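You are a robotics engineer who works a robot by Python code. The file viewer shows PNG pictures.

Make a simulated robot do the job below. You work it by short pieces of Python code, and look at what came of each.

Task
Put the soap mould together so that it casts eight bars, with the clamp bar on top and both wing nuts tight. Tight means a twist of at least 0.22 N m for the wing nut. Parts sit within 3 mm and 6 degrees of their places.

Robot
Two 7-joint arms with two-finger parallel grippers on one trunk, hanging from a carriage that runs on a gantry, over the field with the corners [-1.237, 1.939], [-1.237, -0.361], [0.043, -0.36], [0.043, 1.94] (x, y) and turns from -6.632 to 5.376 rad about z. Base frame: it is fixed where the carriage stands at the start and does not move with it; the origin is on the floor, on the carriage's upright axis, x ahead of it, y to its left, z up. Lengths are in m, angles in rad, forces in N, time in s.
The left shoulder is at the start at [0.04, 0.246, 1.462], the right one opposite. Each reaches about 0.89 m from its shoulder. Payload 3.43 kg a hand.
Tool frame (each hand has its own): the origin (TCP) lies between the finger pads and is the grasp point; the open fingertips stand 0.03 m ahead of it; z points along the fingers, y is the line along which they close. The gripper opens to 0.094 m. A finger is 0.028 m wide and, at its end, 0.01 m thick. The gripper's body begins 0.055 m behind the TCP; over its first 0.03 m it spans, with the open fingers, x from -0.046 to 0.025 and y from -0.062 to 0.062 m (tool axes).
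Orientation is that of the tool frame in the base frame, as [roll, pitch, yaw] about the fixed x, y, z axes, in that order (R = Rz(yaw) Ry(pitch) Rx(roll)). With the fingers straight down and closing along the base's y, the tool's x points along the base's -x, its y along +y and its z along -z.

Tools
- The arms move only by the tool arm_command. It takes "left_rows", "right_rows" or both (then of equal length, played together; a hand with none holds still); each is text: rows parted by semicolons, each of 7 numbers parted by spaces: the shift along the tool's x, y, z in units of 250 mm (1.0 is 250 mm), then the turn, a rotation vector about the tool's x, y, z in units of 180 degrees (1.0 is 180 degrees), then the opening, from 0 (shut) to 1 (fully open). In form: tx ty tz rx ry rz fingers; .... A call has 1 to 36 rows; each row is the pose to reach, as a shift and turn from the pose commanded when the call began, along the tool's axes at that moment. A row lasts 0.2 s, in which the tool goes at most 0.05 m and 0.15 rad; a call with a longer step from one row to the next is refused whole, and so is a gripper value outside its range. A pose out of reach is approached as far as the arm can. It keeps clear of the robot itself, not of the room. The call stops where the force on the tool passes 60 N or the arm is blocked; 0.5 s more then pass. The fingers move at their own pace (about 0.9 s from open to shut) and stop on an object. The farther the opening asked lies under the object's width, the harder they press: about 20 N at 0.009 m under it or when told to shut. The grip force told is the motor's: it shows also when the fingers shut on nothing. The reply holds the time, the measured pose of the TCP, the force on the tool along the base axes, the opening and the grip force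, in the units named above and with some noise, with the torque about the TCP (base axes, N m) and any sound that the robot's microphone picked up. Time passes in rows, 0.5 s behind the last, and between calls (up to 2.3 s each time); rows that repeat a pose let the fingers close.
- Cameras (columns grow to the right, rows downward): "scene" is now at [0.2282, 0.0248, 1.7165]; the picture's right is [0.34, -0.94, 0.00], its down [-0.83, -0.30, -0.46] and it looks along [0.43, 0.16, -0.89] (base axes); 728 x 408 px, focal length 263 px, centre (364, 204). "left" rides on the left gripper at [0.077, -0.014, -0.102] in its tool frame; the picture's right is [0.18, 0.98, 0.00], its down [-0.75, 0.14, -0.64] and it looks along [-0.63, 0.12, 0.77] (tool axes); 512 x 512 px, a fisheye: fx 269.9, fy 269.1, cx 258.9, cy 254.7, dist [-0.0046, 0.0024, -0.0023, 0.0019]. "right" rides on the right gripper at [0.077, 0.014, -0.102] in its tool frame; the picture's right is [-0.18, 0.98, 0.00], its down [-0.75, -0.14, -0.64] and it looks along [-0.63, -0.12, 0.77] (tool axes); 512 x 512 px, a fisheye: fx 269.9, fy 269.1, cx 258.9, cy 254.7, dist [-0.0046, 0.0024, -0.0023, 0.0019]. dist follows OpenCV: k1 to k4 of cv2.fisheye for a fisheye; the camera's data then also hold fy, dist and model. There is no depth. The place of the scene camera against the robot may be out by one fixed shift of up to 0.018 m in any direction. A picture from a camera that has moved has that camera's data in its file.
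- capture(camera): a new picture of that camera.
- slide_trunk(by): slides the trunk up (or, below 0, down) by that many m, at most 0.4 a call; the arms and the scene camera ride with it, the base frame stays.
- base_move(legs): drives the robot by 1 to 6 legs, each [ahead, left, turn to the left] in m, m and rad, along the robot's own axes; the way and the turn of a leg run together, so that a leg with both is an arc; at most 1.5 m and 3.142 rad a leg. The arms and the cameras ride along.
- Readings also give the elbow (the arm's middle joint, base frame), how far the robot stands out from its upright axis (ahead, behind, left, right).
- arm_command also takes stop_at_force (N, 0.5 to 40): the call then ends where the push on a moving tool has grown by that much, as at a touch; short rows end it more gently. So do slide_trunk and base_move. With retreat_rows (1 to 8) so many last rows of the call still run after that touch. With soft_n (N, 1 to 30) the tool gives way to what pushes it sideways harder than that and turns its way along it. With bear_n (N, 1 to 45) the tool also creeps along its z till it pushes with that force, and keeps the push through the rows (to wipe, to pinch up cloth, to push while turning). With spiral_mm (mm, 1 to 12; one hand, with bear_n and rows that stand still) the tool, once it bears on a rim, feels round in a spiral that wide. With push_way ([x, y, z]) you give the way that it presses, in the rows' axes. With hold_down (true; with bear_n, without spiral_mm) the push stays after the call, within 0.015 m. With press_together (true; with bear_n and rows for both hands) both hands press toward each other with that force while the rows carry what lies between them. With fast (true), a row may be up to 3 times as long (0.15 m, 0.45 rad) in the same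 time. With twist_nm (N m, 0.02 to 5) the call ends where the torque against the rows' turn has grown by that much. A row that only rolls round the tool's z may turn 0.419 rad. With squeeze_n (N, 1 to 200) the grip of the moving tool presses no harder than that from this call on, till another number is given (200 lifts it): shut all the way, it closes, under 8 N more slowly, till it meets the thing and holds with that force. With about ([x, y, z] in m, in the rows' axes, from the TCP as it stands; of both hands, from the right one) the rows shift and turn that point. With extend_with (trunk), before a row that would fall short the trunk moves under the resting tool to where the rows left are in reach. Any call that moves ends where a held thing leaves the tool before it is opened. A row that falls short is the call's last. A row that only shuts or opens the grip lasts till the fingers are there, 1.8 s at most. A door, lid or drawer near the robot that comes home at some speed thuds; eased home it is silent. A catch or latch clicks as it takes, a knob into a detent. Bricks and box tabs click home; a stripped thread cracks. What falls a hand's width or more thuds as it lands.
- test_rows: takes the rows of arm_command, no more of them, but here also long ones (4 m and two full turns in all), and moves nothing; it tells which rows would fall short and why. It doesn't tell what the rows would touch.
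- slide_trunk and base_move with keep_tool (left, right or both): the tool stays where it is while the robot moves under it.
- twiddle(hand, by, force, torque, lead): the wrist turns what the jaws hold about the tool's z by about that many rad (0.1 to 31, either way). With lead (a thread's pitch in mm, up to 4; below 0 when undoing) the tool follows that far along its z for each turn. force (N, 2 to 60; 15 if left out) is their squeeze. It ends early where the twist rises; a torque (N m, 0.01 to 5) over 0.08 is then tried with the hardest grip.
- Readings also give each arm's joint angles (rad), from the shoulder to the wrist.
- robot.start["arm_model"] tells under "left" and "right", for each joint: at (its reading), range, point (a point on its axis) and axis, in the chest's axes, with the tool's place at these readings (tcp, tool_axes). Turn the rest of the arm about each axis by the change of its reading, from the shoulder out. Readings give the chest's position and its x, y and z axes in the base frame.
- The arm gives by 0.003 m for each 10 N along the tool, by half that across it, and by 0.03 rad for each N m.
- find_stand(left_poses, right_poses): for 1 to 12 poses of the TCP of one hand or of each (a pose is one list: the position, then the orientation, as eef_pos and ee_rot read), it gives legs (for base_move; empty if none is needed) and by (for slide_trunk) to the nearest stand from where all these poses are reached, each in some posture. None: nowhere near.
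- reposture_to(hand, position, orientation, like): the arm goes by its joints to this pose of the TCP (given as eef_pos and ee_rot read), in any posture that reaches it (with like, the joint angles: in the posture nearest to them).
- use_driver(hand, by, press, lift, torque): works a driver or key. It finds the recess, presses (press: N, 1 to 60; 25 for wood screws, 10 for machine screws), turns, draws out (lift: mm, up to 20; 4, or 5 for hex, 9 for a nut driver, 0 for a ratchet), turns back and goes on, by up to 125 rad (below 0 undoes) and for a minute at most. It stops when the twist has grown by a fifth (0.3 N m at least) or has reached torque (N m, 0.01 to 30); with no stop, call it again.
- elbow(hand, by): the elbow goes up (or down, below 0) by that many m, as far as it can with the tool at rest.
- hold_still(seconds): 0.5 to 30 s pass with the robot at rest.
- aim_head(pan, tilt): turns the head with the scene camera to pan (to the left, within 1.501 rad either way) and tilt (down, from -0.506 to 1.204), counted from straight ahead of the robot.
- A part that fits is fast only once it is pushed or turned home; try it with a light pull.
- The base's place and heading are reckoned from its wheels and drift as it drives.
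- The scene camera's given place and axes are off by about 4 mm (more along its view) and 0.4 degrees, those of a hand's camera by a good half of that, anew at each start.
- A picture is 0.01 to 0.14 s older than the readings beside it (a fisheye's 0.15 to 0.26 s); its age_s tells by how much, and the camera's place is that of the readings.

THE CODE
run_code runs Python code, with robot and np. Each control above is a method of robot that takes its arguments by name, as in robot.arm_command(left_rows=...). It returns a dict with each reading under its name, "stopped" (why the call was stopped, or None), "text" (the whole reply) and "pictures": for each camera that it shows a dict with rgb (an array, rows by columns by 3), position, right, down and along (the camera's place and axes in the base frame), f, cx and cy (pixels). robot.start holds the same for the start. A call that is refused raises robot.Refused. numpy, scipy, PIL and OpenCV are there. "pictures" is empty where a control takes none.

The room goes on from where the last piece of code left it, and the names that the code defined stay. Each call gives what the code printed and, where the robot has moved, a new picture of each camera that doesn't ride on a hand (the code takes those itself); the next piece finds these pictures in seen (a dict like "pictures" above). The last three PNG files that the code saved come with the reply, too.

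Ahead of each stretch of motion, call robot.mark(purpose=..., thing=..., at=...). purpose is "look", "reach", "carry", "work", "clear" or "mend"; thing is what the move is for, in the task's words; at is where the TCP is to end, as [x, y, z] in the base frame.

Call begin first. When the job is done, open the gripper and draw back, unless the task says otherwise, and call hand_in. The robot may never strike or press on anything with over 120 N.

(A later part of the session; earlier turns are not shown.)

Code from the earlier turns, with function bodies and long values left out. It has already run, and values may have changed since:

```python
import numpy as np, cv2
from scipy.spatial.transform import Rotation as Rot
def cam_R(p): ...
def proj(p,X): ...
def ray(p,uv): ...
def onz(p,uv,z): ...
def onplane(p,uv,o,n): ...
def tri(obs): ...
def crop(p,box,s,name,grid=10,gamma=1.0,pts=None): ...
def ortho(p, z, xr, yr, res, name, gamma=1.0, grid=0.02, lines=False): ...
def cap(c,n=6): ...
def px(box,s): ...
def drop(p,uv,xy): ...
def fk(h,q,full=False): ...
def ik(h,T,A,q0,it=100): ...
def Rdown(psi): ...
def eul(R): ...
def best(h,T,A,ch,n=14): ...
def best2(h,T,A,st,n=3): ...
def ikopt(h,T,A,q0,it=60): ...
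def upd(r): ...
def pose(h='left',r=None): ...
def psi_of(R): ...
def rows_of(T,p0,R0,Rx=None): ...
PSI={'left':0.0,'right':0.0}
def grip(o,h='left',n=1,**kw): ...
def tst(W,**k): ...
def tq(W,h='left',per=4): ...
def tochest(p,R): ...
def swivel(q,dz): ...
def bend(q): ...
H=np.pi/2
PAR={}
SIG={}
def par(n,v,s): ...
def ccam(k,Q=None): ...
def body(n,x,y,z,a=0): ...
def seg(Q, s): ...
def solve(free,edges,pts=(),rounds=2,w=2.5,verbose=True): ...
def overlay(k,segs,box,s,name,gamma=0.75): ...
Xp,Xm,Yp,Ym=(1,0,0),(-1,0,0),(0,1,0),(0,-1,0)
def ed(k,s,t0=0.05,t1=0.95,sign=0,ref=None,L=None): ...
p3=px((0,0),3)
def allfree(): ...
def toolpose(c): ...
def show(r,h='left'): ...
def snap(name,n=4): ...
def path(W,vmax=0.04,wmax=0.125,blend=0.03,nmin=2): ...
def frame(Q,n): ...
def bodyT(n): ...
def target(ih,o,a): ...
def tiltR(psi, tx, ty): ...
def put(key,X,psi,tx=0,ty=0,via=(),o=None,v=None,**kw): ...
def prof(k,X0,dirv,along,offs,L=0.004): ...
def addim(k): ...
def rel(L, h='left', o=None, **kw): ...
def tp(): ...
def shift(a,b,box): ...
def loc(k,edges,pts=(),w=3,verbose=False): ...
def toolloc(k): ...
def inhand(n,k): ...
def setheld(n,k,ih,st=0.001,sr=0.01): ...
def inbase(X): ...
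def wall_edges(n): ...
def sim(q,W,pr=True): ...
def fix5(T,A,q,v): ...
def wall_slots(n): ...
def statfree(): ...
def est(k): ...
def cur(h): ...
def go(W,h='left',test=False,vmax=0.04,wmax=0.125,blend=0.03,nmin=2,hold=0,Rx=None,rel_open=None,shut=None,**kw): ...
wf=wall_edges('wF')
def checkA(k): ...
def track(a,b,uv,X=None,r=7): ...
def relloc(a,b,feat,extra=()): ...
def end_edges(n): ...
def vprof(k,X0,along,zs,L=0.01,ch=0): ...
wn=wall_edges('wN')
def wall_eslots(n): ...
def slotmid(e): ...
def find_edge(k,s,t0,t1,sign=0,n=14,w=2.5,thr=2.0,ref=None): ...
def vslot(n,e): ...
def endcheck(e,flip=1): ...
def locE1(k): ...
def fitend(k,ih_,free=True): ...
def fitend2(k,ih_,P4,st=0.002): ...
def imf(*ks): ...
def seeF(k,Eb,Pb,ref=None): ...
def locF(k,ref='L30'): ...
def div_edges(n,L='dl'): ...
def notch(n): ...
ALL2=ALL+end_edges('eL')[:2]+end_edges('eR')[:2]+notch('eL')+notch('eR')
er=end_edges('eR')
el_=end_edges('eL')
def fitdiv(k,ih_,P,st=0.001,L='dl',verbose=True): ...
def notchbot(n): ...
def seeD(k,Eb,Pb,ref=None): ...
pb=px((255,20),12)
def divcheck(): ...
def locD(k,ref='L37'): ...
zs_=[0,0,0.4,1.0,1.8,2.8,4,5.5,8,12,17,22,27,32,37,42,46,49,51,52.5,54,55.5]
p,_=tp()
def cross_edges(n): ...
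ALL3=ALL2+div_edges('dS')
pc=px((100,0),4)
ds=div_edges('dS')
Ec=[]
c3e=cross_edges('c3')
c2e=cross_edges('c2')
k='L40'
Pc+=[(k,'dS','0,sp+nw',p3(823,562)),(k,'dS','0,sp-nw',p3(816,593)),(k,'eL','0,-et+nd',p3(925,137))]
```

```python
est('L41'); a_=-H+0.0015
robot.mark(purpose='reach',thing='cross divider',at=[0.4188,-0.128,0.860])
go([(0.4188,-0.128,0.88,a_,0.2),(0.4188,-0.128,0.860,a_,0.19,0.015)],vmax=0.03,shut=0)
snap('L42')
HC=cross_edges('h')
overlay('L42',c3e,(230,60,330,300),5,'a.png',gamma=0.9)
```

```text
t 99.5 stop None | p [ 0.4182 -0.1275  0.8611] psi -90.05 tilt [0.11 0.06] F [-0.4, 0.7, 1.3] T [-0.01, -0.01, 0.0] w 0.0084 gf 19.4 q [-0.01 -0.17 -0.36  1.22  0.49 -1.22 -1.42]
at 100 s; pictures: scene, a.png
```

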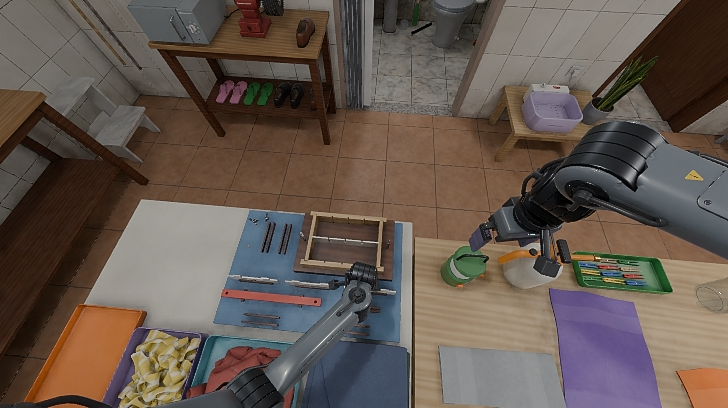

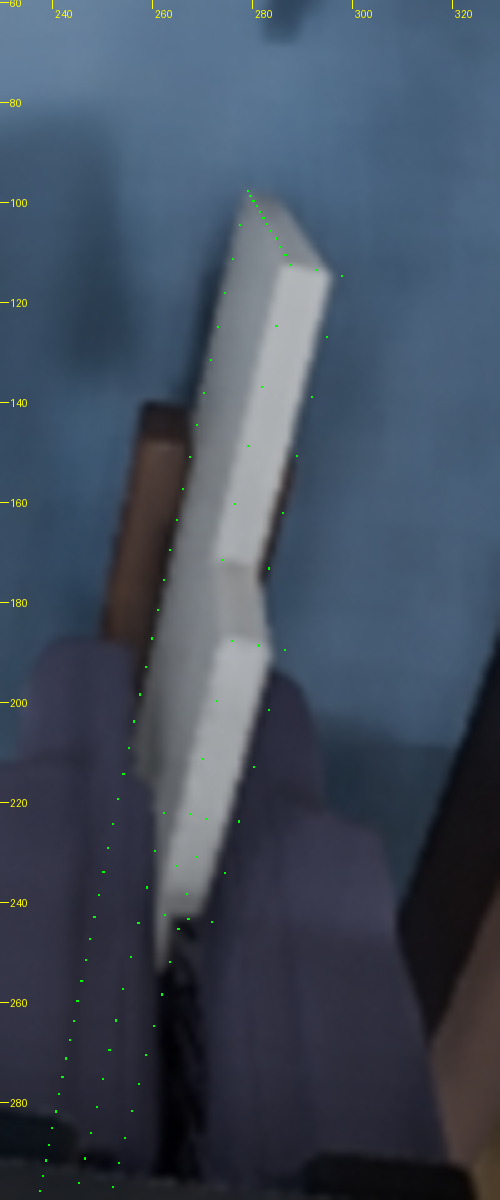

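```python
def fitcross(k,ih_,st=0.001,sr=0.003,verbose=False,ref=None):
    fr=setheld('h',k,ih_,st=st,sr=sr); Eh=[]
    ed(k,HC[0],.1,.9,-1,(0,0,0),Eh)
    f=frame(PAR,'h'); X=tuple(f(1,0)-f(0,0)); Y=tuple(f(0,1)-f(0,0)); Eh=[]
    ed(k,HC[0],.1,.9,-1,X,Eh); ed(k,HC[1],.15,.9,-1,X,Eh); ed(k,HC[5],.1,.9,1,X,Eh); ed(k,HC[6],.45,.9,1,X,Eh); ed(k,HC[10],.3,.7,-1,Y,Eh); ed(k,HC[12],.3,.7,-1,Y,Eh); ed(k,HC[13],.55,.7,1,Y,Eh); ed(k,HC[15],.66,.95,1,X,Eh)
    ed(k,('h','dt,cl,0','dt,cl,-dh'),.1,.5,-1,X,Eh)
    solve(fr,Eh,[],rounds=3,w=3,verbose=verbose)
    o=inhand('h',k); print(o[0],np.degrees(Rot.from_matrix(o[1]).as_euler('xyz'))); return o
def ihguess(n,k):
    o=inhand(n,k); e=Rot.from_matrix(o[1]).as_euler('xyz'); print('static',o[0],np.degrees(e))
    return np.array([o[0][0],0.0001,o[0][2]]),Rot.from_euler('xyz',[e[0],np.radians(0.1),np.radians(90.08)]).as_matrix()
ihC=fitcross('L42',ihguess('c3','L42'),verbose=True)
overlay('L42',HC,(230,60,330,300),5,'c.png',gamma=0.9)
def slots(e): return frame(PAR,'wN')(PAR['wt']-PAR['sd'],e),frame(PAR,'wF')(PAR['wt']-PAR['sd'],-e)
def carrycross(e,ihC,via0):
    a,b=slots(e); G_=(a+b)/2; G_[0]=(G_[0]+frame(PAR,'dS')(0,e)[0])/2; an=np.arctan2(b[1]-a[1],b[0]-a[0])
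    keyC=ihC[0]+ihC[1]@np.array([0,0,-PAR['dh']]); ez=Rot.from_matrix(ihC[1]).as_euler('xyz'); psi=an+(ez[2]-H)
    print('target',G_,np.degrees(an),'notch',frame(PAR,'dS')(0,e),keyC)
    p,_=tp(); tx=G_[0]+keyC[0]
    return dict(key=keyC,X=G_+[0,0,0.004],psi=psi,tx=0.0,ty=0.0,via=[(p[0],p[1],0.882,PSI['left'],0,0.012)]+via0+[(tx-0.004,G_[1],0.962,psi-0.06,0),(tx,G_[1],0.954,psi,0,0.015)],v=0.008,blend=0.02,hold=2,wmax=0.14)
A=carrycross(-PAR['sp'],ihC,[(0.421,-0.128,0.95,-H+0.04,0),(0.44,-0.125,0.968,-H+0.3,0)])
put(**A,test=True);
```

```text
static [-0.0225  0.0009  0.0021] [179.8743  -0.0771  89.9599]
L42 ('h', 'dt,t1', 'dt,cl') 14 med 0.00 sd 0.09
L42 ('h', 'dt,t0,th', 'dt,t1,th') 14 med 0.10 sd 0.10
L42 ('h', '-dt,t1', '-dt,cl') 14 med 0.00 sd 0.10
L42 ('h', '-dt,t0,th', '-dt,t1,th') 14 med -0.05 sd 0.16
L42 ('h', '-dt,cl', 'dt,cl') 14 med 0.00 sd 0.11
L42 ('h', '-dt,t1,th', 'dt,t1,th') 14 med -0.20 sd 0.11
L42 ('h', '-dt,t0,th', 'dt,t0,th') 14 med 0.10 sd 0.07
L42 ('h', '-dt,-cl,-dh', '-dt,cl,-dh') 13 med -1.50 sd 0.71
L42 ('h', 'dt,cl,0', 'dt,cl,-dh') 14 med 0.20 sd 0.07
h.x 417.99±0.14; h.y -150.40±0.08; h.z 858.41±0.24; h.rx -3.25±2.48; h.ry -5.22±1.88; h.a -0.04±2.08
[-0.0226  0.0001  0.0024] [179.6878   0.2219  90.009 ]
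target [ 0.573  -0.1087  0.8886] 0.16491559659015745 notch [ 0.573  -0.1087  0.8886] [-0.0229  0.0003  0.0524]
20 rows: every row is in reach
at 100 s; pictures: scene, c.png
```

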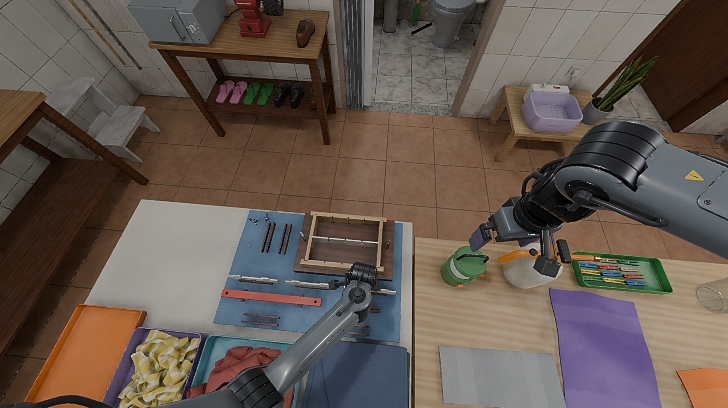

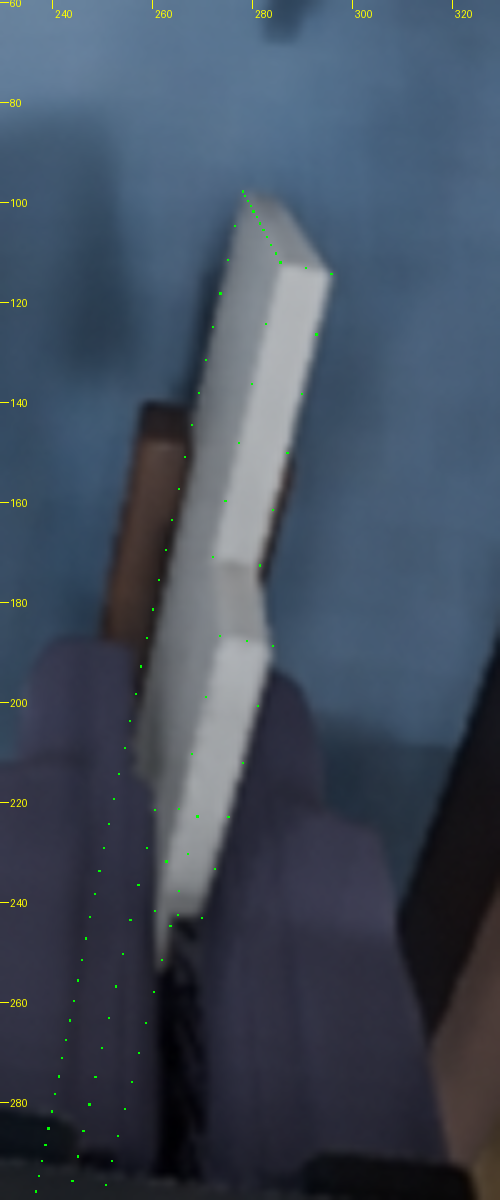

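```python
robot.mark(purpose='carry',thing='cross divider',at=[0.550,-0.1087,0.891])
put(**A)
snap('L43'); setheld('h','L43',ihC)
overlay('L43',ALL3+HC,(0,0,512,300),3,'a.png')
overlay('L43',ALL3+HC,(245,65,325,145),12,'b.png')
```

```text
t 104.5 stop None | p [ 0.5496 -0.1083  0.9451] psi 0.11 tilt [0.02 0.02] F [-1.5, 0.6, -1.2] T [-0.01, 0.01, 0.0] w 0.0084 gf 20.1 q [ 0.26 -0.12 -0.26  1.18  0.41 -1.45  0.13]
   key at [ 0.5725 -0.1079  0.8927] err mm [-0.47  0.84  0.05] dpsi -0.06
at 105 s; pictures: scene, a.png, b.png
```

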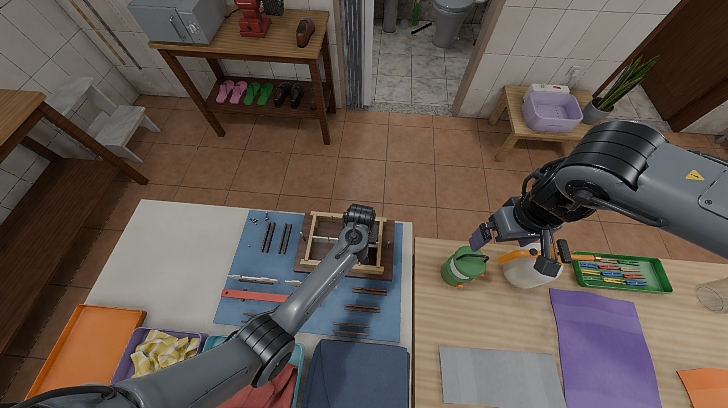

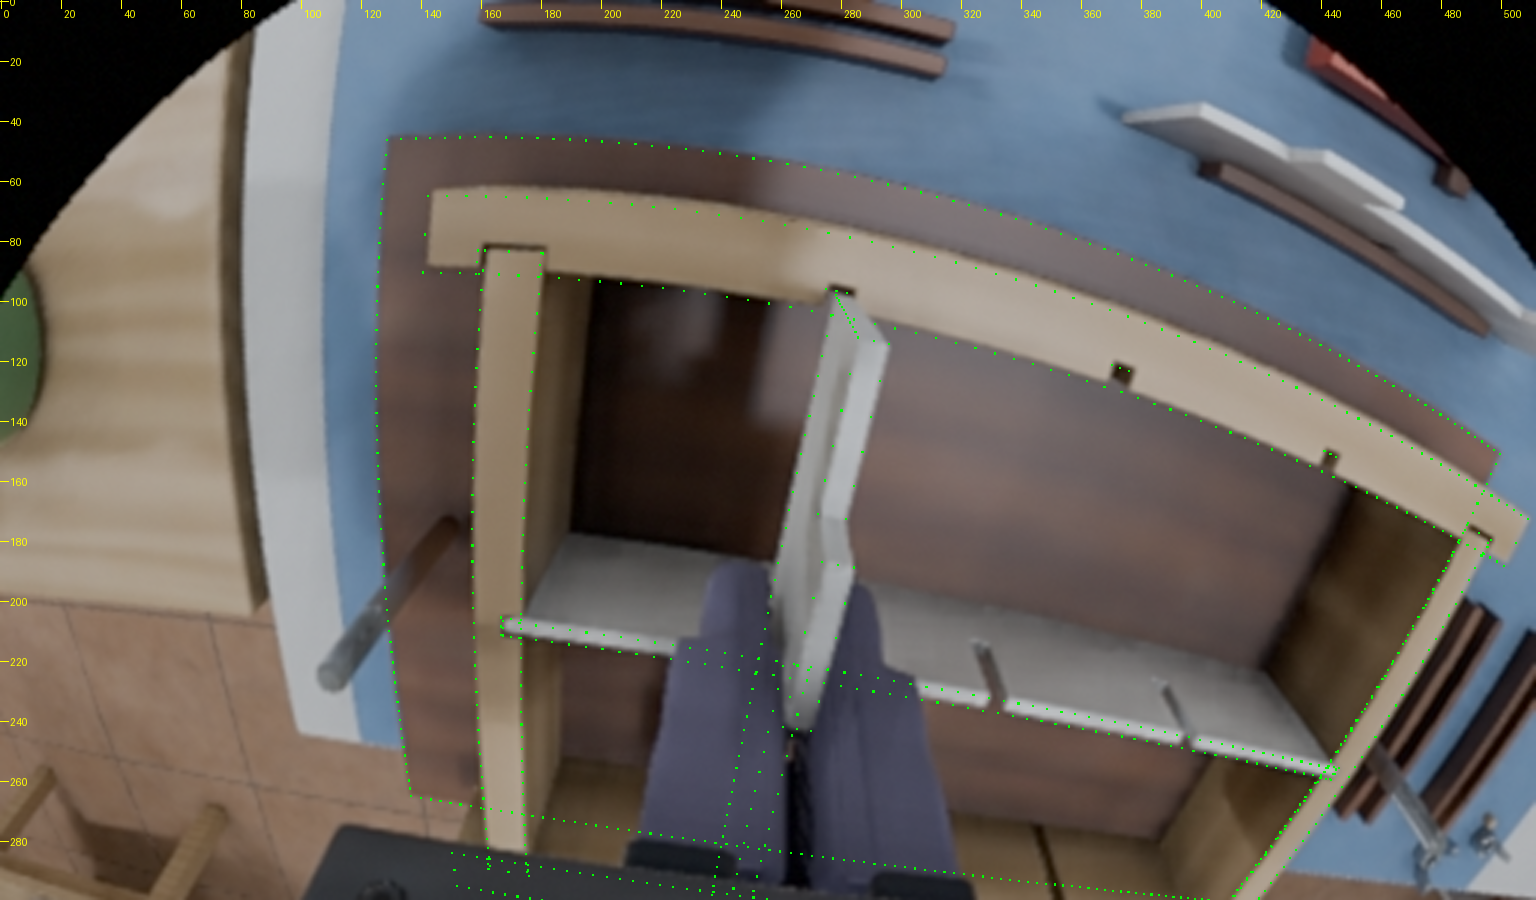

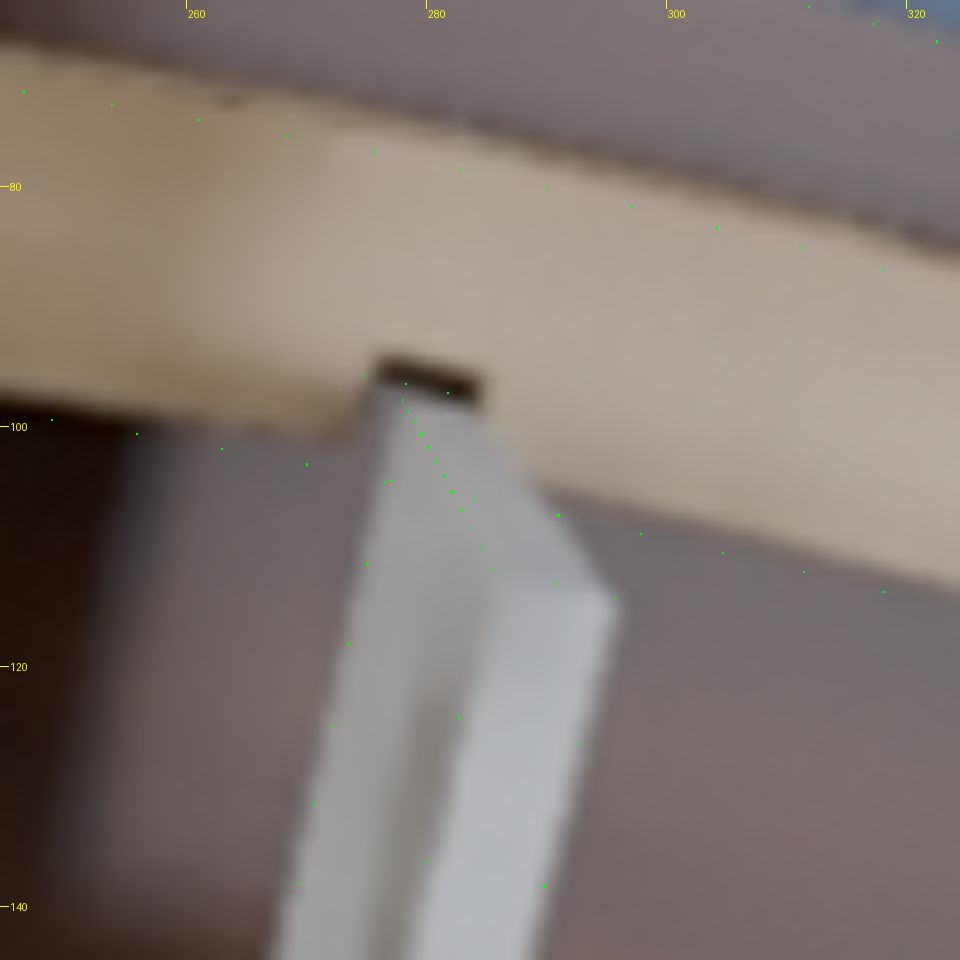

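```python
from matplotlib.path import Path as MP
MASKP=[[(229,183),(296,186),(309,220),(324,290),(512,302),(512,520),(0,520),(0,300),(98,298),(112,271),(205,278),(221,210)],[(272,90),(290,92),(300,114),(289,195),(250,195)]]
def inpoly(uv,poly): return cv2.pointPolygonTest(np.array(poly,np.float32),(float(uv[0]),float(uv[1])),False)>=0
def autoedges(k,placed=(),mask=None):
    c=ccam(k); out=[]; mask=MASKP if mask is None else mask
    S=[]
    for n in ('wN','wF'):
        S+=[((n,'wt,-wl','wt,wl'),(1,0),[(-.130,-.114),(-.064,-.055),(-.004,.004),(.055,.064),(.114,.130)],'wl'),((n,'-wt,-wl','-wt,wl'),(-1,0),[],'wl'),((n,'-wt,wl','wt,wl'),(0,1),[],'wt'),((n,'-wt,-wl','wt,-wl'),(0,-1),[],'wt')]
    for n in ('eL','eR'): S+=[((n,'-el,et','el,et'),(0,1),[(-.09,-.079),(.079,.09)],'el'),((n,'-el,-et','el,-et'),(0,-1),[(-.09,-.079),(-.006,.006),(.079,.09)],'el')]
    gaps=[(-.13,-.113),(-.065,-.054),(-.005,.005),(.054,.065),(.113,.13)]
    S+=[(('dS','dt,-dl','dt,dl'),(1,0),gaps,'dl'),(('dS','-dt,-dl','-dt,dl'),(-1,0),gaps,'dl')]
    for s_,o,gaps,L in S:
        f=frame(PAR,s_[0]); ref=tuple(f(*o)-f(0,0)); A_,B_=seg(PAR,s_); ts=np.linspace(.03,.97,95) if L!='wt' else np.linspace(.2,.8,9); ok=[]
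        for t in ts:
            X=A_+(B_-A_)*t; uv=proj(c,X); sdist=(2*t-1)*PAR[L]
            v=4<uv[0]<507 and 4<uv[1]<507 and np.hypot(uv[0]-256,uv[1]-256)<288 and not any(inpoly(uv,m) for m in mask) and not any(a<sdist<b for a,b in gaps)
            ok.append(v)
        i=0
        while i<len(ts):
            if ok[i]:
                j=i
                while j+1<len(ts) and ok[j+1]: j+=1
                if j-i>=4: out.append((k,s_,ts[i],ts[j],-1,ref))
                i=j+1
            else: i+=1
    return out
def crosscheck(e):
    f=frame(PAR,'h'); a,b=slots(e)
    n_,f_,m_=(f(0,PAR['cl'],-PAR['dh'])-a)*1e3,(f(0,-PAR['cl'],-PAR['dh'])-b)*1e3,(f(0,0,-PAR['dh']/2)-frame(PAR,'dS')(0,e))*1e3
    print('near',np.round(n_,2),'far',np.round(f_,2),'notch',np.round(m_,2),'| yaw err %.2f'%np.degrees((f_[1]-n_[1])/173),'tilt',np.round(np.degrees(bodyT('h')[1][:2,2]),2))
k='L43'; Ea=autoedges(k); ed(k,'near',.05,.95,0,None,Ea); ed(k,'right',.05,.4,0,None,Ea); ed(k,vslot('wF','0'),.6,.9,'r',None,Ea)
pb=px((245,65),12)
Pa=[(k,'wN','wt-sd/2,0',p3(1123,375)),(k,'wN','wt-sd/2,sp',p3(1329,459)),(k,'wN','wt-sd,-sp',pb(432,367)),(k,'dS','0,0',p3(996,702)),(k,'dS','0,sp',p3(1188,740))]
for n in ('wF','wN','eL','eR','dS'):
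    for a,s_ in (('x',0.0003),('y',0.0003),('a',0.0015)): SIG[n+'.'+a]=(PAR[n+'.'+a],s_)
solve(imf(k)+[n+'.'+a for n in ('wF','wN','eL','eR','dS') for a in 'xya'],Ea,Pa,rounds=3,w=3.5)
setheld('h',k,ihC); crosscheck(-PAR['sp'])
ihC2=fitcross(k,ihC,st=0.0004,sr=0.002,verbose=True); crosscheck(-PAR['sp'])
overlay(k,ALL3+HC,(245,65,325,145),10,'b.png')
```

```text
Traceback (most recent call last):
  File "code89", line 1, in <module>
    from matplotlib.path import Path as MP
ModuleNotFoundError: No module named 'matplotlib'
at 105 s; pictures: none, as the robot has not moved
```

```python
MASKP=[[(229,183),(296,186),(309,220),(324,290),(512,302),(512,520),(0,520),(0,300),(98,298),(112,271),(205,278),(221,210)],[(272,90),(290,92),(300,114),(289,195),(250,195)]]
def inpoly(uv,poly): return cv2.pointPolygonTest(np.array(poly,np.float32),(float(uv[0]),float(uv[1])),False)>=0
def autoedges(k,mask=None):
    c=ccam(k); out=[]; mask=MASKP if mask is None else mask
    S=[]
    for n in ('wN','wF'):
        S+=[((n,'wt,-wl','wt,wl'),(1,0),[(-.130,-.114),(-.064,-.055),(-.004,.004),(.055,.064),(.114,.130)],'wl'),((n,'-wt,-wl','-wt,wl'),(-1,0),[],'wl'),((n,'-wt,wl','wt,wl'),(0,1),[],'wt'),((n,'-wt,-wl','wt,-wl'),(0,-1),[],'wt')]
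    for n in ('eL','eR'): S+=[((n,'-el,et','el,et'),(0,1),[(-.09,-.079),(.079,.09)],'el'),((n,'-el,-et','el,-et'),(0,-1),[(-.09,-.079),(-.006,.006),(.079,.09)],'el')]
    gaps=[(-.13,-.113),(-.065,-.054),(-.005,.005),(.054,.065),(.113,.13)]
    S+=[(('dS','dt,-dl','dt,dl'),(1,0),gaps,'dl'),(('dS','-dt,-dl','-dt,dl'),(-1,0),gaps,'dl')]
    for s_,o,gaps,L in S:
        f=frame(PAR,s_[0]); ref=tuple(f(*o)-f(0,0)); A_,B_=seg(PAR,s_); ts=np.linspace(.03,.97,95) if L!='wt' else np.linspace(.2,.8,9); ok=[]
        for t in ts:
            X=A_+(B_-A_)*t; uv=proj(c,X); sdist=(2*t-1)*PAR[L]
            v=4<uv[0]<507 and 4<uv[1]<507 and np.hypot(uv[0]-256,uv[1]-256)<288 and not any(inpoly(uv,m) for m in mask) and not any(a<sdist<b for a,b in gaps)
            ok.append(v)
        i=0
        while i<len(ts):
            if ok[i]:
                j=i
                while j+1<len(ts) and ok[j+1]: j+=1
                if j-i>=4: out.append((k,s_,ts[i],ts[j],-1,ref))
                i=j+1
            else: i+=1
    return out
def crosscheck(e):
    f=frame(PAR,'h'); a,b=slots(e)
    n_,f_,m_=(f(0,PAR['cl'],-PAR['dh'])-a)*1e3,(f(0,-PAR['cl'],-PAR['dh'])-b)*1e3,(f(0,0,-PAR['dh']/2)-frame(PAR,'dS')(0,e))*1e3
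    print('near',np.round(n_,2),'far',np.round(f_,2),'notch',np.round(m_,2),'| yaw err %.2f'%np.degrees((f_[1]-n_[1])/173),'tilt',np.round(np.degrees(bodyT('h')[1][:2,2]),2))
k='L43'; Ea=autoedges(k); ed(k,'near',.05,.95,0,None,Ea); ed(k,'right',.05,.4,0,None,Ea); ed(k,vslot('wF','0'),.6,.9,'r',None,Ea)
pb=px((245,65),12)
Pa=[(k,'wN','wt-sd/2,0',p3(1123,375)),(k,'wN','wt-sd/2,sp',p3(1329,459)),(k,'wN','wt-sd,-sp',pb(432,367)),(k,'dS','0,0',p3(996,702)),(k,'dS','0,sp',p3(1188,740))]
for n in ('wF','wN','eL','eR','dS'):
    for a,s_ in (('x',0.0003),('y',0.0003),('a',0.0015)): SIG[n+'.'+a]=(PAR[n+'.'+a],s_)
solve(imf(k)+[n+'.'+a for n in ('wF','wN','eL','eR','dS') for a in 'xya'],Ea,Pa,rounds=3,w=3.5)
setheld('h',k,ihC); crosscheck(-PAR['sp'])
ihC2=fitcross(k,ihC,st=0.0004,sr=0.002,verbose=True); crosscheck(-PAR['sp'])
overlay(k,ALL3+HC,(245,65,325,145),10,'b.png')
```

```text
L43 ('wN', 'wt,-wl', 'wt,wl') 14 med -0.10 sd 0.37
L43 ('wN', 'wt,-wl', 'wt,wl') 14 med 0.20 sd 0.13
L43 ('wN', 'wt,-wl', 'wt,wl') 14 med -0.10 sd 0.07
L43 ('wN', 'wt,-wl', 'wt,wl') 14 med -0.30 sd 0.04
L43 ('wN', '-wt,-wl', '-wt,wl') 14 med -0.25 sd 0.59
L43 ('wN', '-wt,wl', 'wt,wl') 14 med -0.00 sd 0.04
L43 ('wN', '-wt,-wl', 'wt,-wl') 14 med 0.19 sd 0.06
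L43 ('eL', '-el,et', 'el,et') 14 med -0.30 sd 0.15
L43 ('eL', '-el,-et', 'el,-et') 14 med 0.05 sd 0.12
L43 ('eL', '-el,-et', 'el,-et') 14 med -0.05 sd 0.11
L43 ('eR', '-el,et', 'el,et') 14 med 0.05 sd 0.15
L43 ('eR', '-el,-et', 'el,-et') 14 med 0.10 sd 0.19
L43 ('eR', '-el,-et', 'el,-et') 14 med 0.01 sd 0.18
L43 ('dS', 'dt,-dl', 'dt,dl') 14 med -0.10 sd 0.09
L43 ('dS', 'dt,-dl', 'dt,dl') 14 med -0.10 sd 0.08
L43 ('dS', 'dt,-dl', 'dt,dl') 14 med -0.20 sd 0.09
L43 ('dS', '-dt,-dl', '-dt,dl') 14 med -0.10 sd 0.10
L43 ('dS', '-dt,-dl', '-dt,dl') 14 med -0.15 sd 0.08
L43 ('dS', '-dt,-dl', '-dt,dl') 14 med -0.20 sd 0.06
L43 ('base', '-ax,-ay', '-ax,ay') 14 med 0.10 sd 0.28
L43 ('base', '-ax,-ay', 'ax,-ay') 14 med -0.31 sd 0.08
('L43', 'wN', 'wt-sd/2,0') [-0.24  0.16]
('L43', 'wN', 'wt-sd/2,sp') [0.6  0.53]
('L43', 'wN', 'wt-sd,-sp') [-0.11 -0.18]
('L43', 'dS', '0,0') [0.01 0.06]
('L43', 'dS', '0,sp') [ 0.06 -0.04]
wF.x 663.30±0.30; wF.y -49.17±0.30; wF.a 3142.77±1.50; wN.x 482.40±0.15; wN.y -49.12±0.15; wN.a 1.00±0.96; eL.x 573.23±0.30; eL.y 73.01±0.22; eL.a 2.91±1.42; eR.x 572.36±0.30; eR.y -171.36±0.15; eR.a 3138.59±1.20; dS.x 573.05±0.16; dS.y -49.42±0.22; dS.a -2.74±1.01
near [1.59 0.76 3.85] far [0.02 1.31 4.94] notch [ 0.67  1.23 29.39] | yaw err 0.18 tilt [-0.36 -0.18]
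L43 ('h', 'dt,t1', 'dt,cl') 14 med 0.10 sd 0.07
L43 ('h', 'dt,t0,th', 'dt,t1,th') 14 med 0.00 sd 0.13
L43 ('h', '-dt,t1', '-dt,cl') 14 med -0.30 sd 0.11
L43 ('h', '-dt,t0,th', '-dt,t1,th') 14 med -0.50 sd 0.47
L43 ('h', '-dt,cl', 'dt,cl') 14 med 0.03 sd 0.40
L43 ('h', '-dt,t1,th', 'dt,t1,th') 14 med -0.47 sd 0.21
L43 ('h', '-dt,t0,th', 'dt,t0,th') 14 med 0.19 sd 0.05
L43 ('h', '-dt,-cl,-dh', '-dt,cl,-dh') 14 med 0.50 sd 0.12
L43 ('h', 'dt,cl,0', 'dt,cl,-dh') 14 med 0.24 sd 0.13
h.x 573.50±0.09; h.y -107.42±0.11; h.z 942.98±0.20; h.rx -8.11±1.81; h.ry 0.85±1.55; h.a 1573.34±1.59
[-0.0227  0.0003  0.0024] [179.5832  -0.0037  90.0245]
near [1.77 0.72 3.64] far [0.21 1.22 5.04] notch [ 0.81  1.27 29.34] | yaw err 0.17 tilt [-0.47  0.05]
at 105 s; pictures: b.png
```

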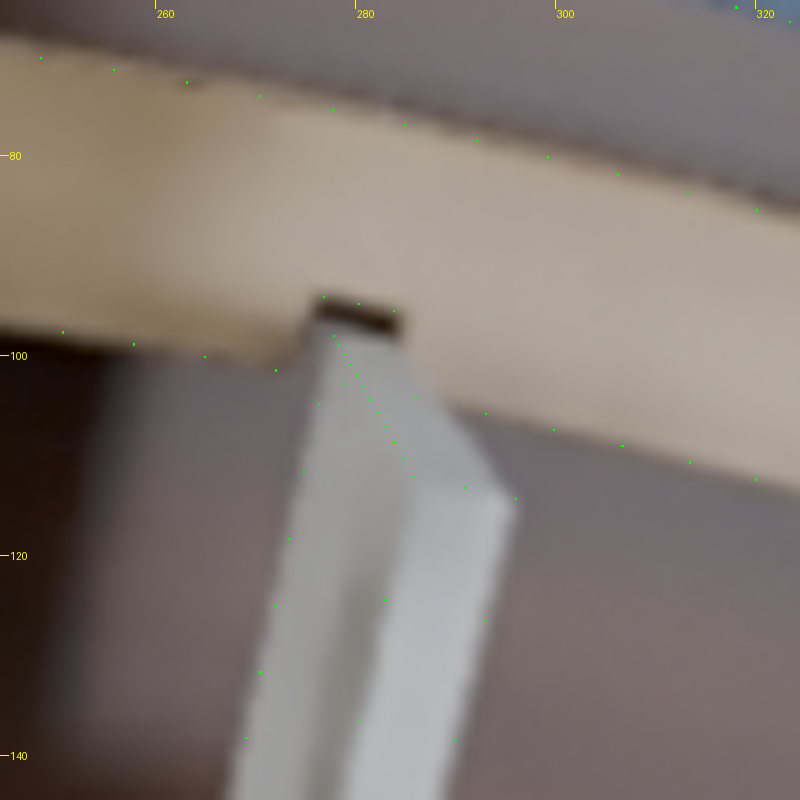

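```python
def avgih(a,b): return ((a[0]+b[0])/2,a[1]@Rot.from_rotvec(Rot.from_matrix(a[1].T@b[1]).as_rotvec()/2).as_matrix())
ihC=avgih(ihC,ihC2)
def locC(k,ref,e,Pa):
    Ea=autoedges(k); ed(k,'near',.05,.95,0,None,Ea)
    loc(k,Ea,[(k,b,x,track(ref,k,uv,frame(PAR,b)(*eval(x,{},PAR)))) for _,b,x,uv in Pa if 'wt-sd,' not in x],w=3.5)
    print('moved',(toolloc(k)[0]-toolloc(ref)[0])*1e3,np.degrees(Rot.from_matrix(toolloc(k)[1]@toolloc(ref)[1].T).as_rotvec()))
    setheld('h',k,ihC); crosscheck(e)
def nudge(c_): return rel([tuple(0.7*np.array(c_)),c_,c_,c_])
nudge((-0.6,-0.9,-1.8,-0.1))
snap('L44'); locC('L44','L43',-PAR['sp'],Pa)
```

```text
t 105.4 stop None | p [ 0.5493 -0.11    0.9441] psi 0.06 tilt [ 0. -0.] F [-0.4, 0.1, -0.6] T [-0.01, 0.04, -0.03] w 0.0084 gf 19.9 q [ 0.26 -0.12 -0.26  1.18  0.41 -1.44  0.13]

moved [-0.9444 -1.7859 -1.7982] [-0.0465  0.0511 -0.0737]
near [ 0.69 -1.    2.  ] far [-0.87 -0.71  3.09] notch [-0.23 -0.59 27.55] | yaw err 0.10 tilt [-0.36 -0.02]
at 105 s; pictures: scene
```

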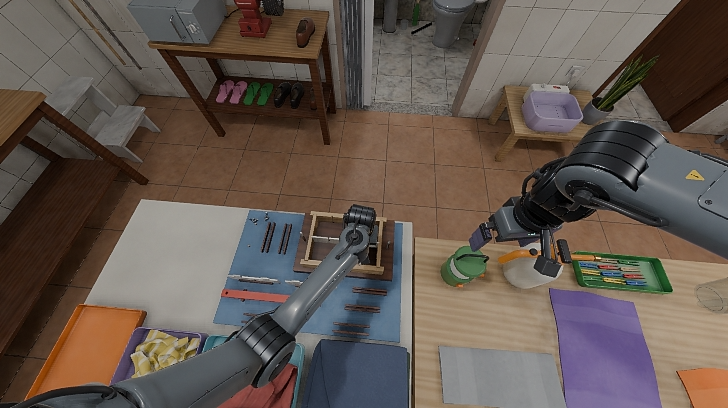

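```python
c_=(0.1,0.8,-0.8,0); rel([c_,c_,c_])
snap('L45'); locC('L45','L43',-PAR['sp'],Pa)
overlay('L45',ALL3+HC,(245,65,325,145),10,'b.png')
```

```text
t 106.1 stop None | p [ 0.5503 -0.1088  0.9433] psi 0.07 tilt [0.01 0.03] F [-0.4, 0.3, -0.5] T [0.0, 0.03, 0.01] w 0.0084 gf 20.6 q [ 0.26 -0.12 -0.25  1.17  0.41 -1.44  0.13]

moved [-0.02   -0.6177 -2.9979] [-0.0355  0.0477 -0.0602]
near [1.62 0.16 0.8 ] far [0.05 0.5  1.9 ] notch [ 0.7   0.59 26.35] | yaw err 0.11 tilt [-0.36 -0.03]
at 106 s; pictures: scene, b.png
```

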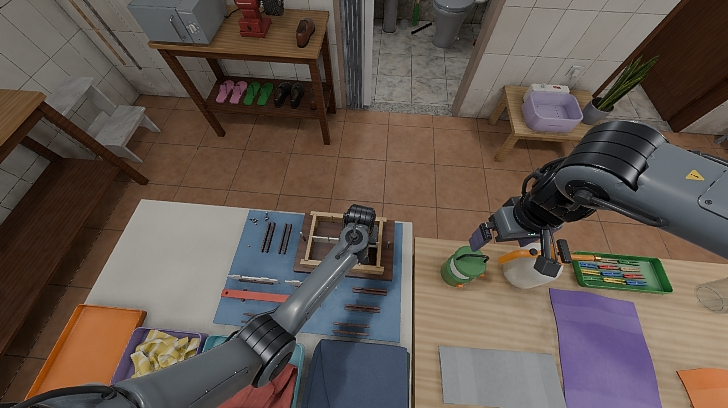

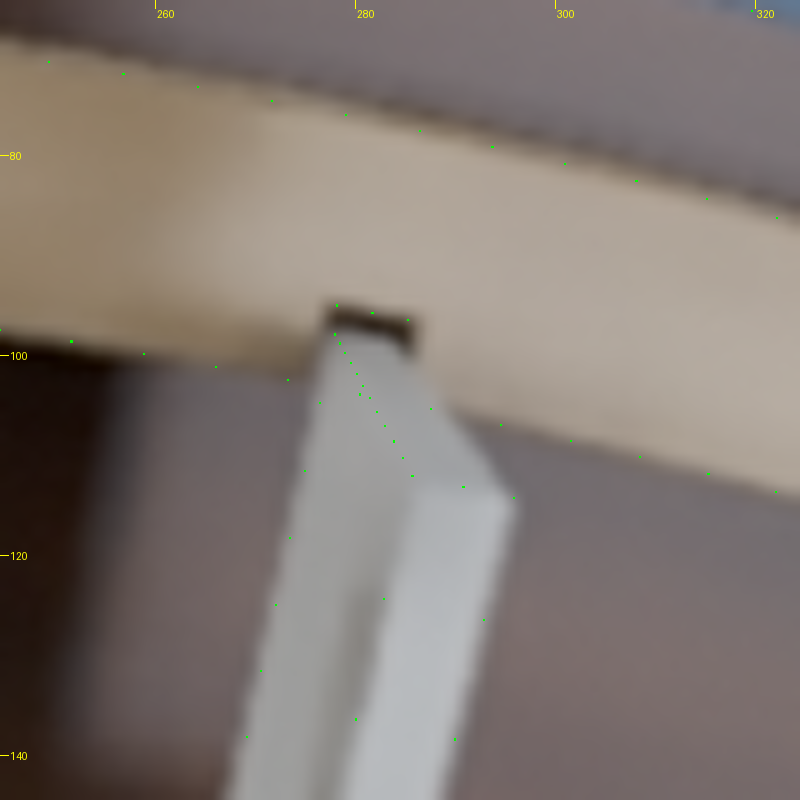

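```python
zs_=[0.3,1.0,1.8,2.8,4,5.5,8,12,17,21,24,25.5,27,28.5,31,35,40,45,48.5,50.5,52,53.5,55]
rel([(-0.55,-0.25,-z) for z in zs_],stop_at_force=5)
```

```text
t 111.2 stop stopped in row 23 (left hand): the force on the tool changed by as much as was asked; the commanded pose now lies on the row's line, as far along as the tool got | p [ 0.55   -0.109   0.8921] psi 0.10 tilt [-0.09 -0.02] F [0.0, -0.3, 1.1] T [0.0, 0.05, -0.02] w 0.0084 gf 20.3 q [ 0.3  -0.16 -0.17  0.96  0.34 -1.27  0.14]
    ["stopped in row 23 (left hand): the force on the tool changed by as much as was asked; the commanded pose now lies on the row's line, as far along as the tool got"]
at 111 s; pictures: scene
```

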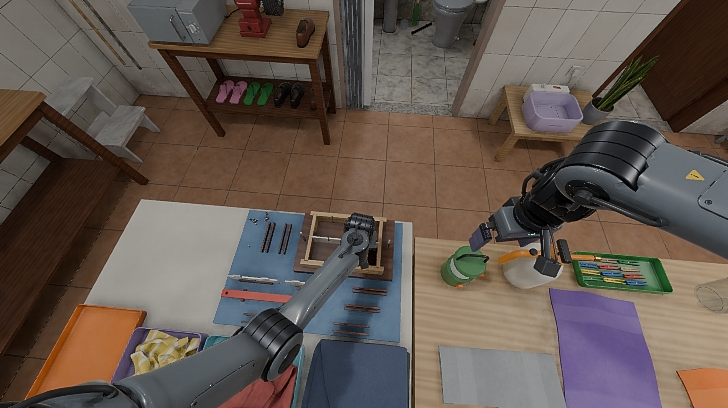

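```python
snap('L46')
p,_=tp(); PSI['left']=0
robot.mark(purpose='clear',thing='cross divider',at=[0.545,-0.10,0.95])
go([(p[0],p[1],0.93,0,0.19),(0.543,-0.10,0.955,-0.12,0.19),(0.43,0.058,0.948,-H+0.12,0.21),(0.4188,0.072,0.91,-H,0.21,0.025)],rel_open=0.19,hold=1,wmax=0.14)
snap('L47')
c1e=cross_edges('c1'); PAR['c1.y']=0.2502; PAR['c1.x']=0.4188
overlay('L46',ALL3,(0,0,512,300),3,'a.png')
overlay('L47',ALL3+c1e+c2e,(0,0,512,300),3,'b.png')
```

```text
t 115.5 stop None | p [0.4173 0.0714 0.9087] psi -89.67 tilt [0.25 0.05] F [0.4, -0.3, 0.5] T [0.01, -0.01, -0.01] w 0.0191 gf 0.0 q [-0.28  0.06  0.1   1.68 -0.43 -1.38 -0.96]
at 115 s; pictures: scene, a.png, b.png
```

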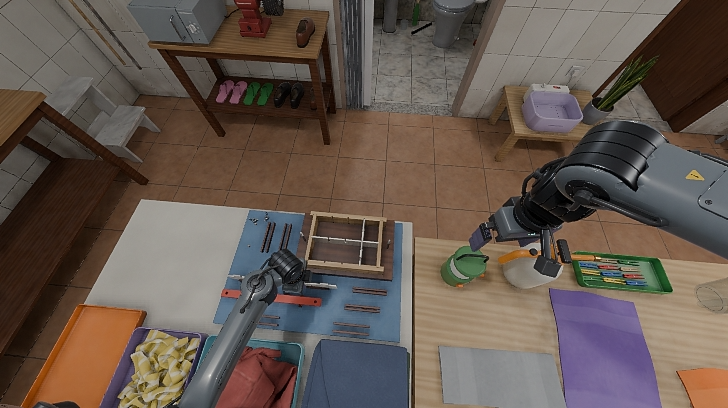

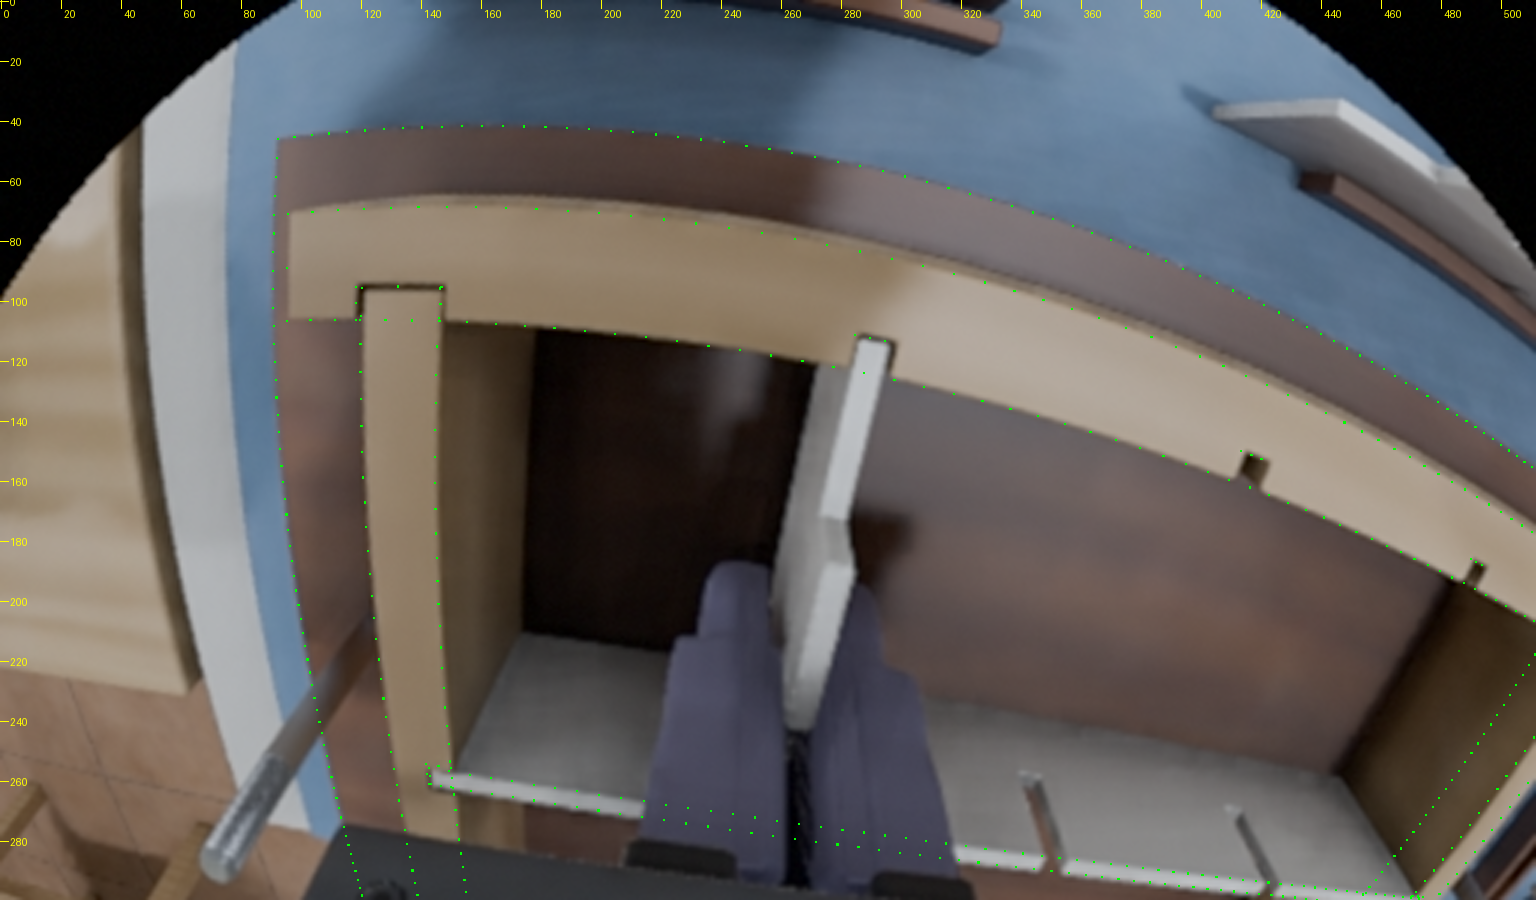

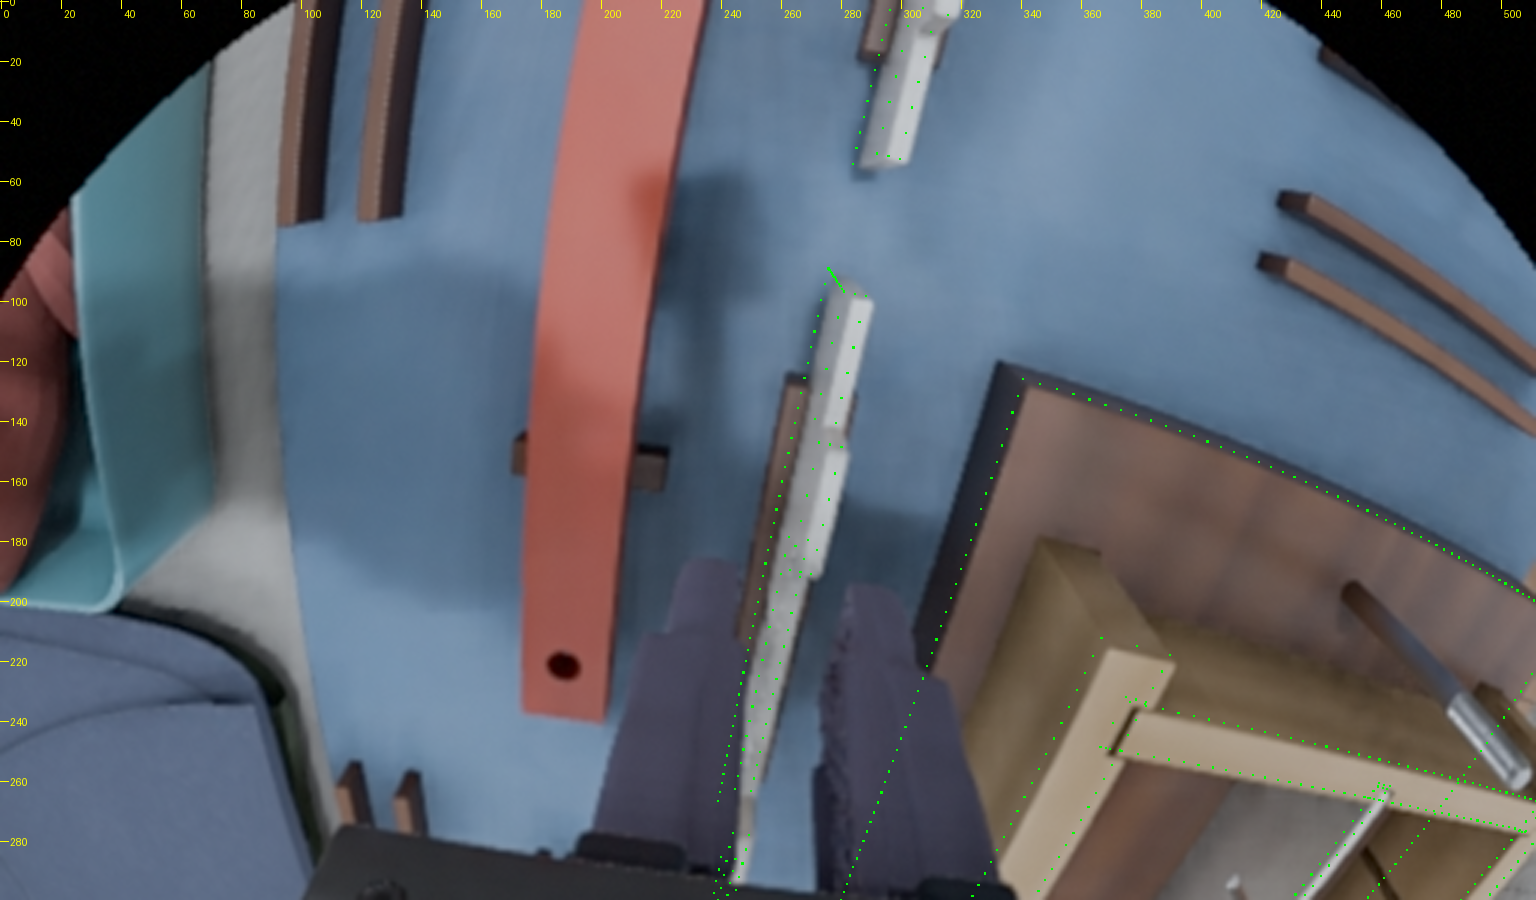

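```python
k='L47'; Ea=autoedges(k)
loc(k,[],[(k,'c2','0,cl',p3(862,299)),(k,'c2','0,t0,th',p3(813,577)),(k,'base','-ax,ay',p3(1027,386)),(k,'wN','-wt,wl',p3(1109,648)),(k,'base','0,sy,sh',p3(1520,777))]) if False else None
Pq=[(k,'c2','0,cl',p3(862,299)),(k,'c2','0,t0,th',p3(813,577)),(k,'c2','0,t1,th',p3(838,449)),(k,'base','-ax,ay',p3(1027,386)),(k,'wN','-wt,wl',p3(1109,648)),(k,'base','0,sy,sh',p3(1520,777))]
ed(k,'left',.03,.6,1,Ym,Ea); ed(k,c2e[0],.15,.85,-1,Xp,Ea); ed(k,c2e[2],.1,.85,-1,Xp,Ea)
loc(k,Ea,Pq,w=5); loc(k,Ea,Pq,w=2.5); est(k); print(toolloc(k)[0])
a_=-H+0.0015
robot.mark(purpose='reach',thing='middle cross divider',at=[0.4188,0.072,0.860])
go([(0.4188,0.072,0.88,a_,0.2),(0.4188,0.072,0.860,a_,0.19,0.015)],vmax=0.03,shut=0)
snap('L48')
ihC=fitcross('L48',ihguess('c2','L48'),st=0.0015,verbose=True)
overlay('L48',HC,(230,60,330,300),4,'c.png',gamma=0.9)
```

```text
[0.4158 0.0722 0.9077]
t 117.1 stop None | p [0.4206 0.0713 0.8609] psi -90.16 tilt [-0.12 -0.  ] F [0.7, 0.3, -1.0] T [0.01, -0.04, 0.04] w 0.0081 gf 20.3 q [-0.22  0.12  0.02  1.49 -0.38 -1.25 -0.95]
static [-0.0211 -0.0014  0.0019] [-179.9923    0.0242   89.8191]
L48 ('h', 'dt,t1', 'dt,cl') 14 med 0.20 sd 0.06
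L48 ('h', 'dt,t0,th', 'dt,t1,th') 14 med -1.00 sd 0.15
L48 ('h', '-dt,t1', '-dt,cl') 14 med -0.00 sd 0.12
L48 ('h', '-dt,t0,th', '-dt,t1,th') 14 med -1.30 sd 0.25
L48 ('h', '-dt,cl', 'dt,cl') 14 med 0.05 sd 0.14
L48 ('h', '-dt,t1,th', 'dt,t1,th') 14 med -0.46 sd 0.12
L48 ('h', '-dt,t0,th', 'dt,t0,th') 14 med 0.18 sd 0.05
L48 ('h', '-dt,-cl,-dh', '-dt,cl,-dh') 10 med 0.95 sd 0.82
L48 ('h', 'dt,cl,0', 'dt,cl,-dh') 14 med 1.10 sd 0.14
h.x 420.68±0.19; h.y 49.90±0.09; h.z 859.36±0.24; h.rx -5.04±2.72; h.ry 8.29±2.50; h.a 2.17±2.53
[-0.0211  0.0005  0.0013] [179.7186  -0.4507  89.7767]
at 117 s; pictures: scene, c.png
```

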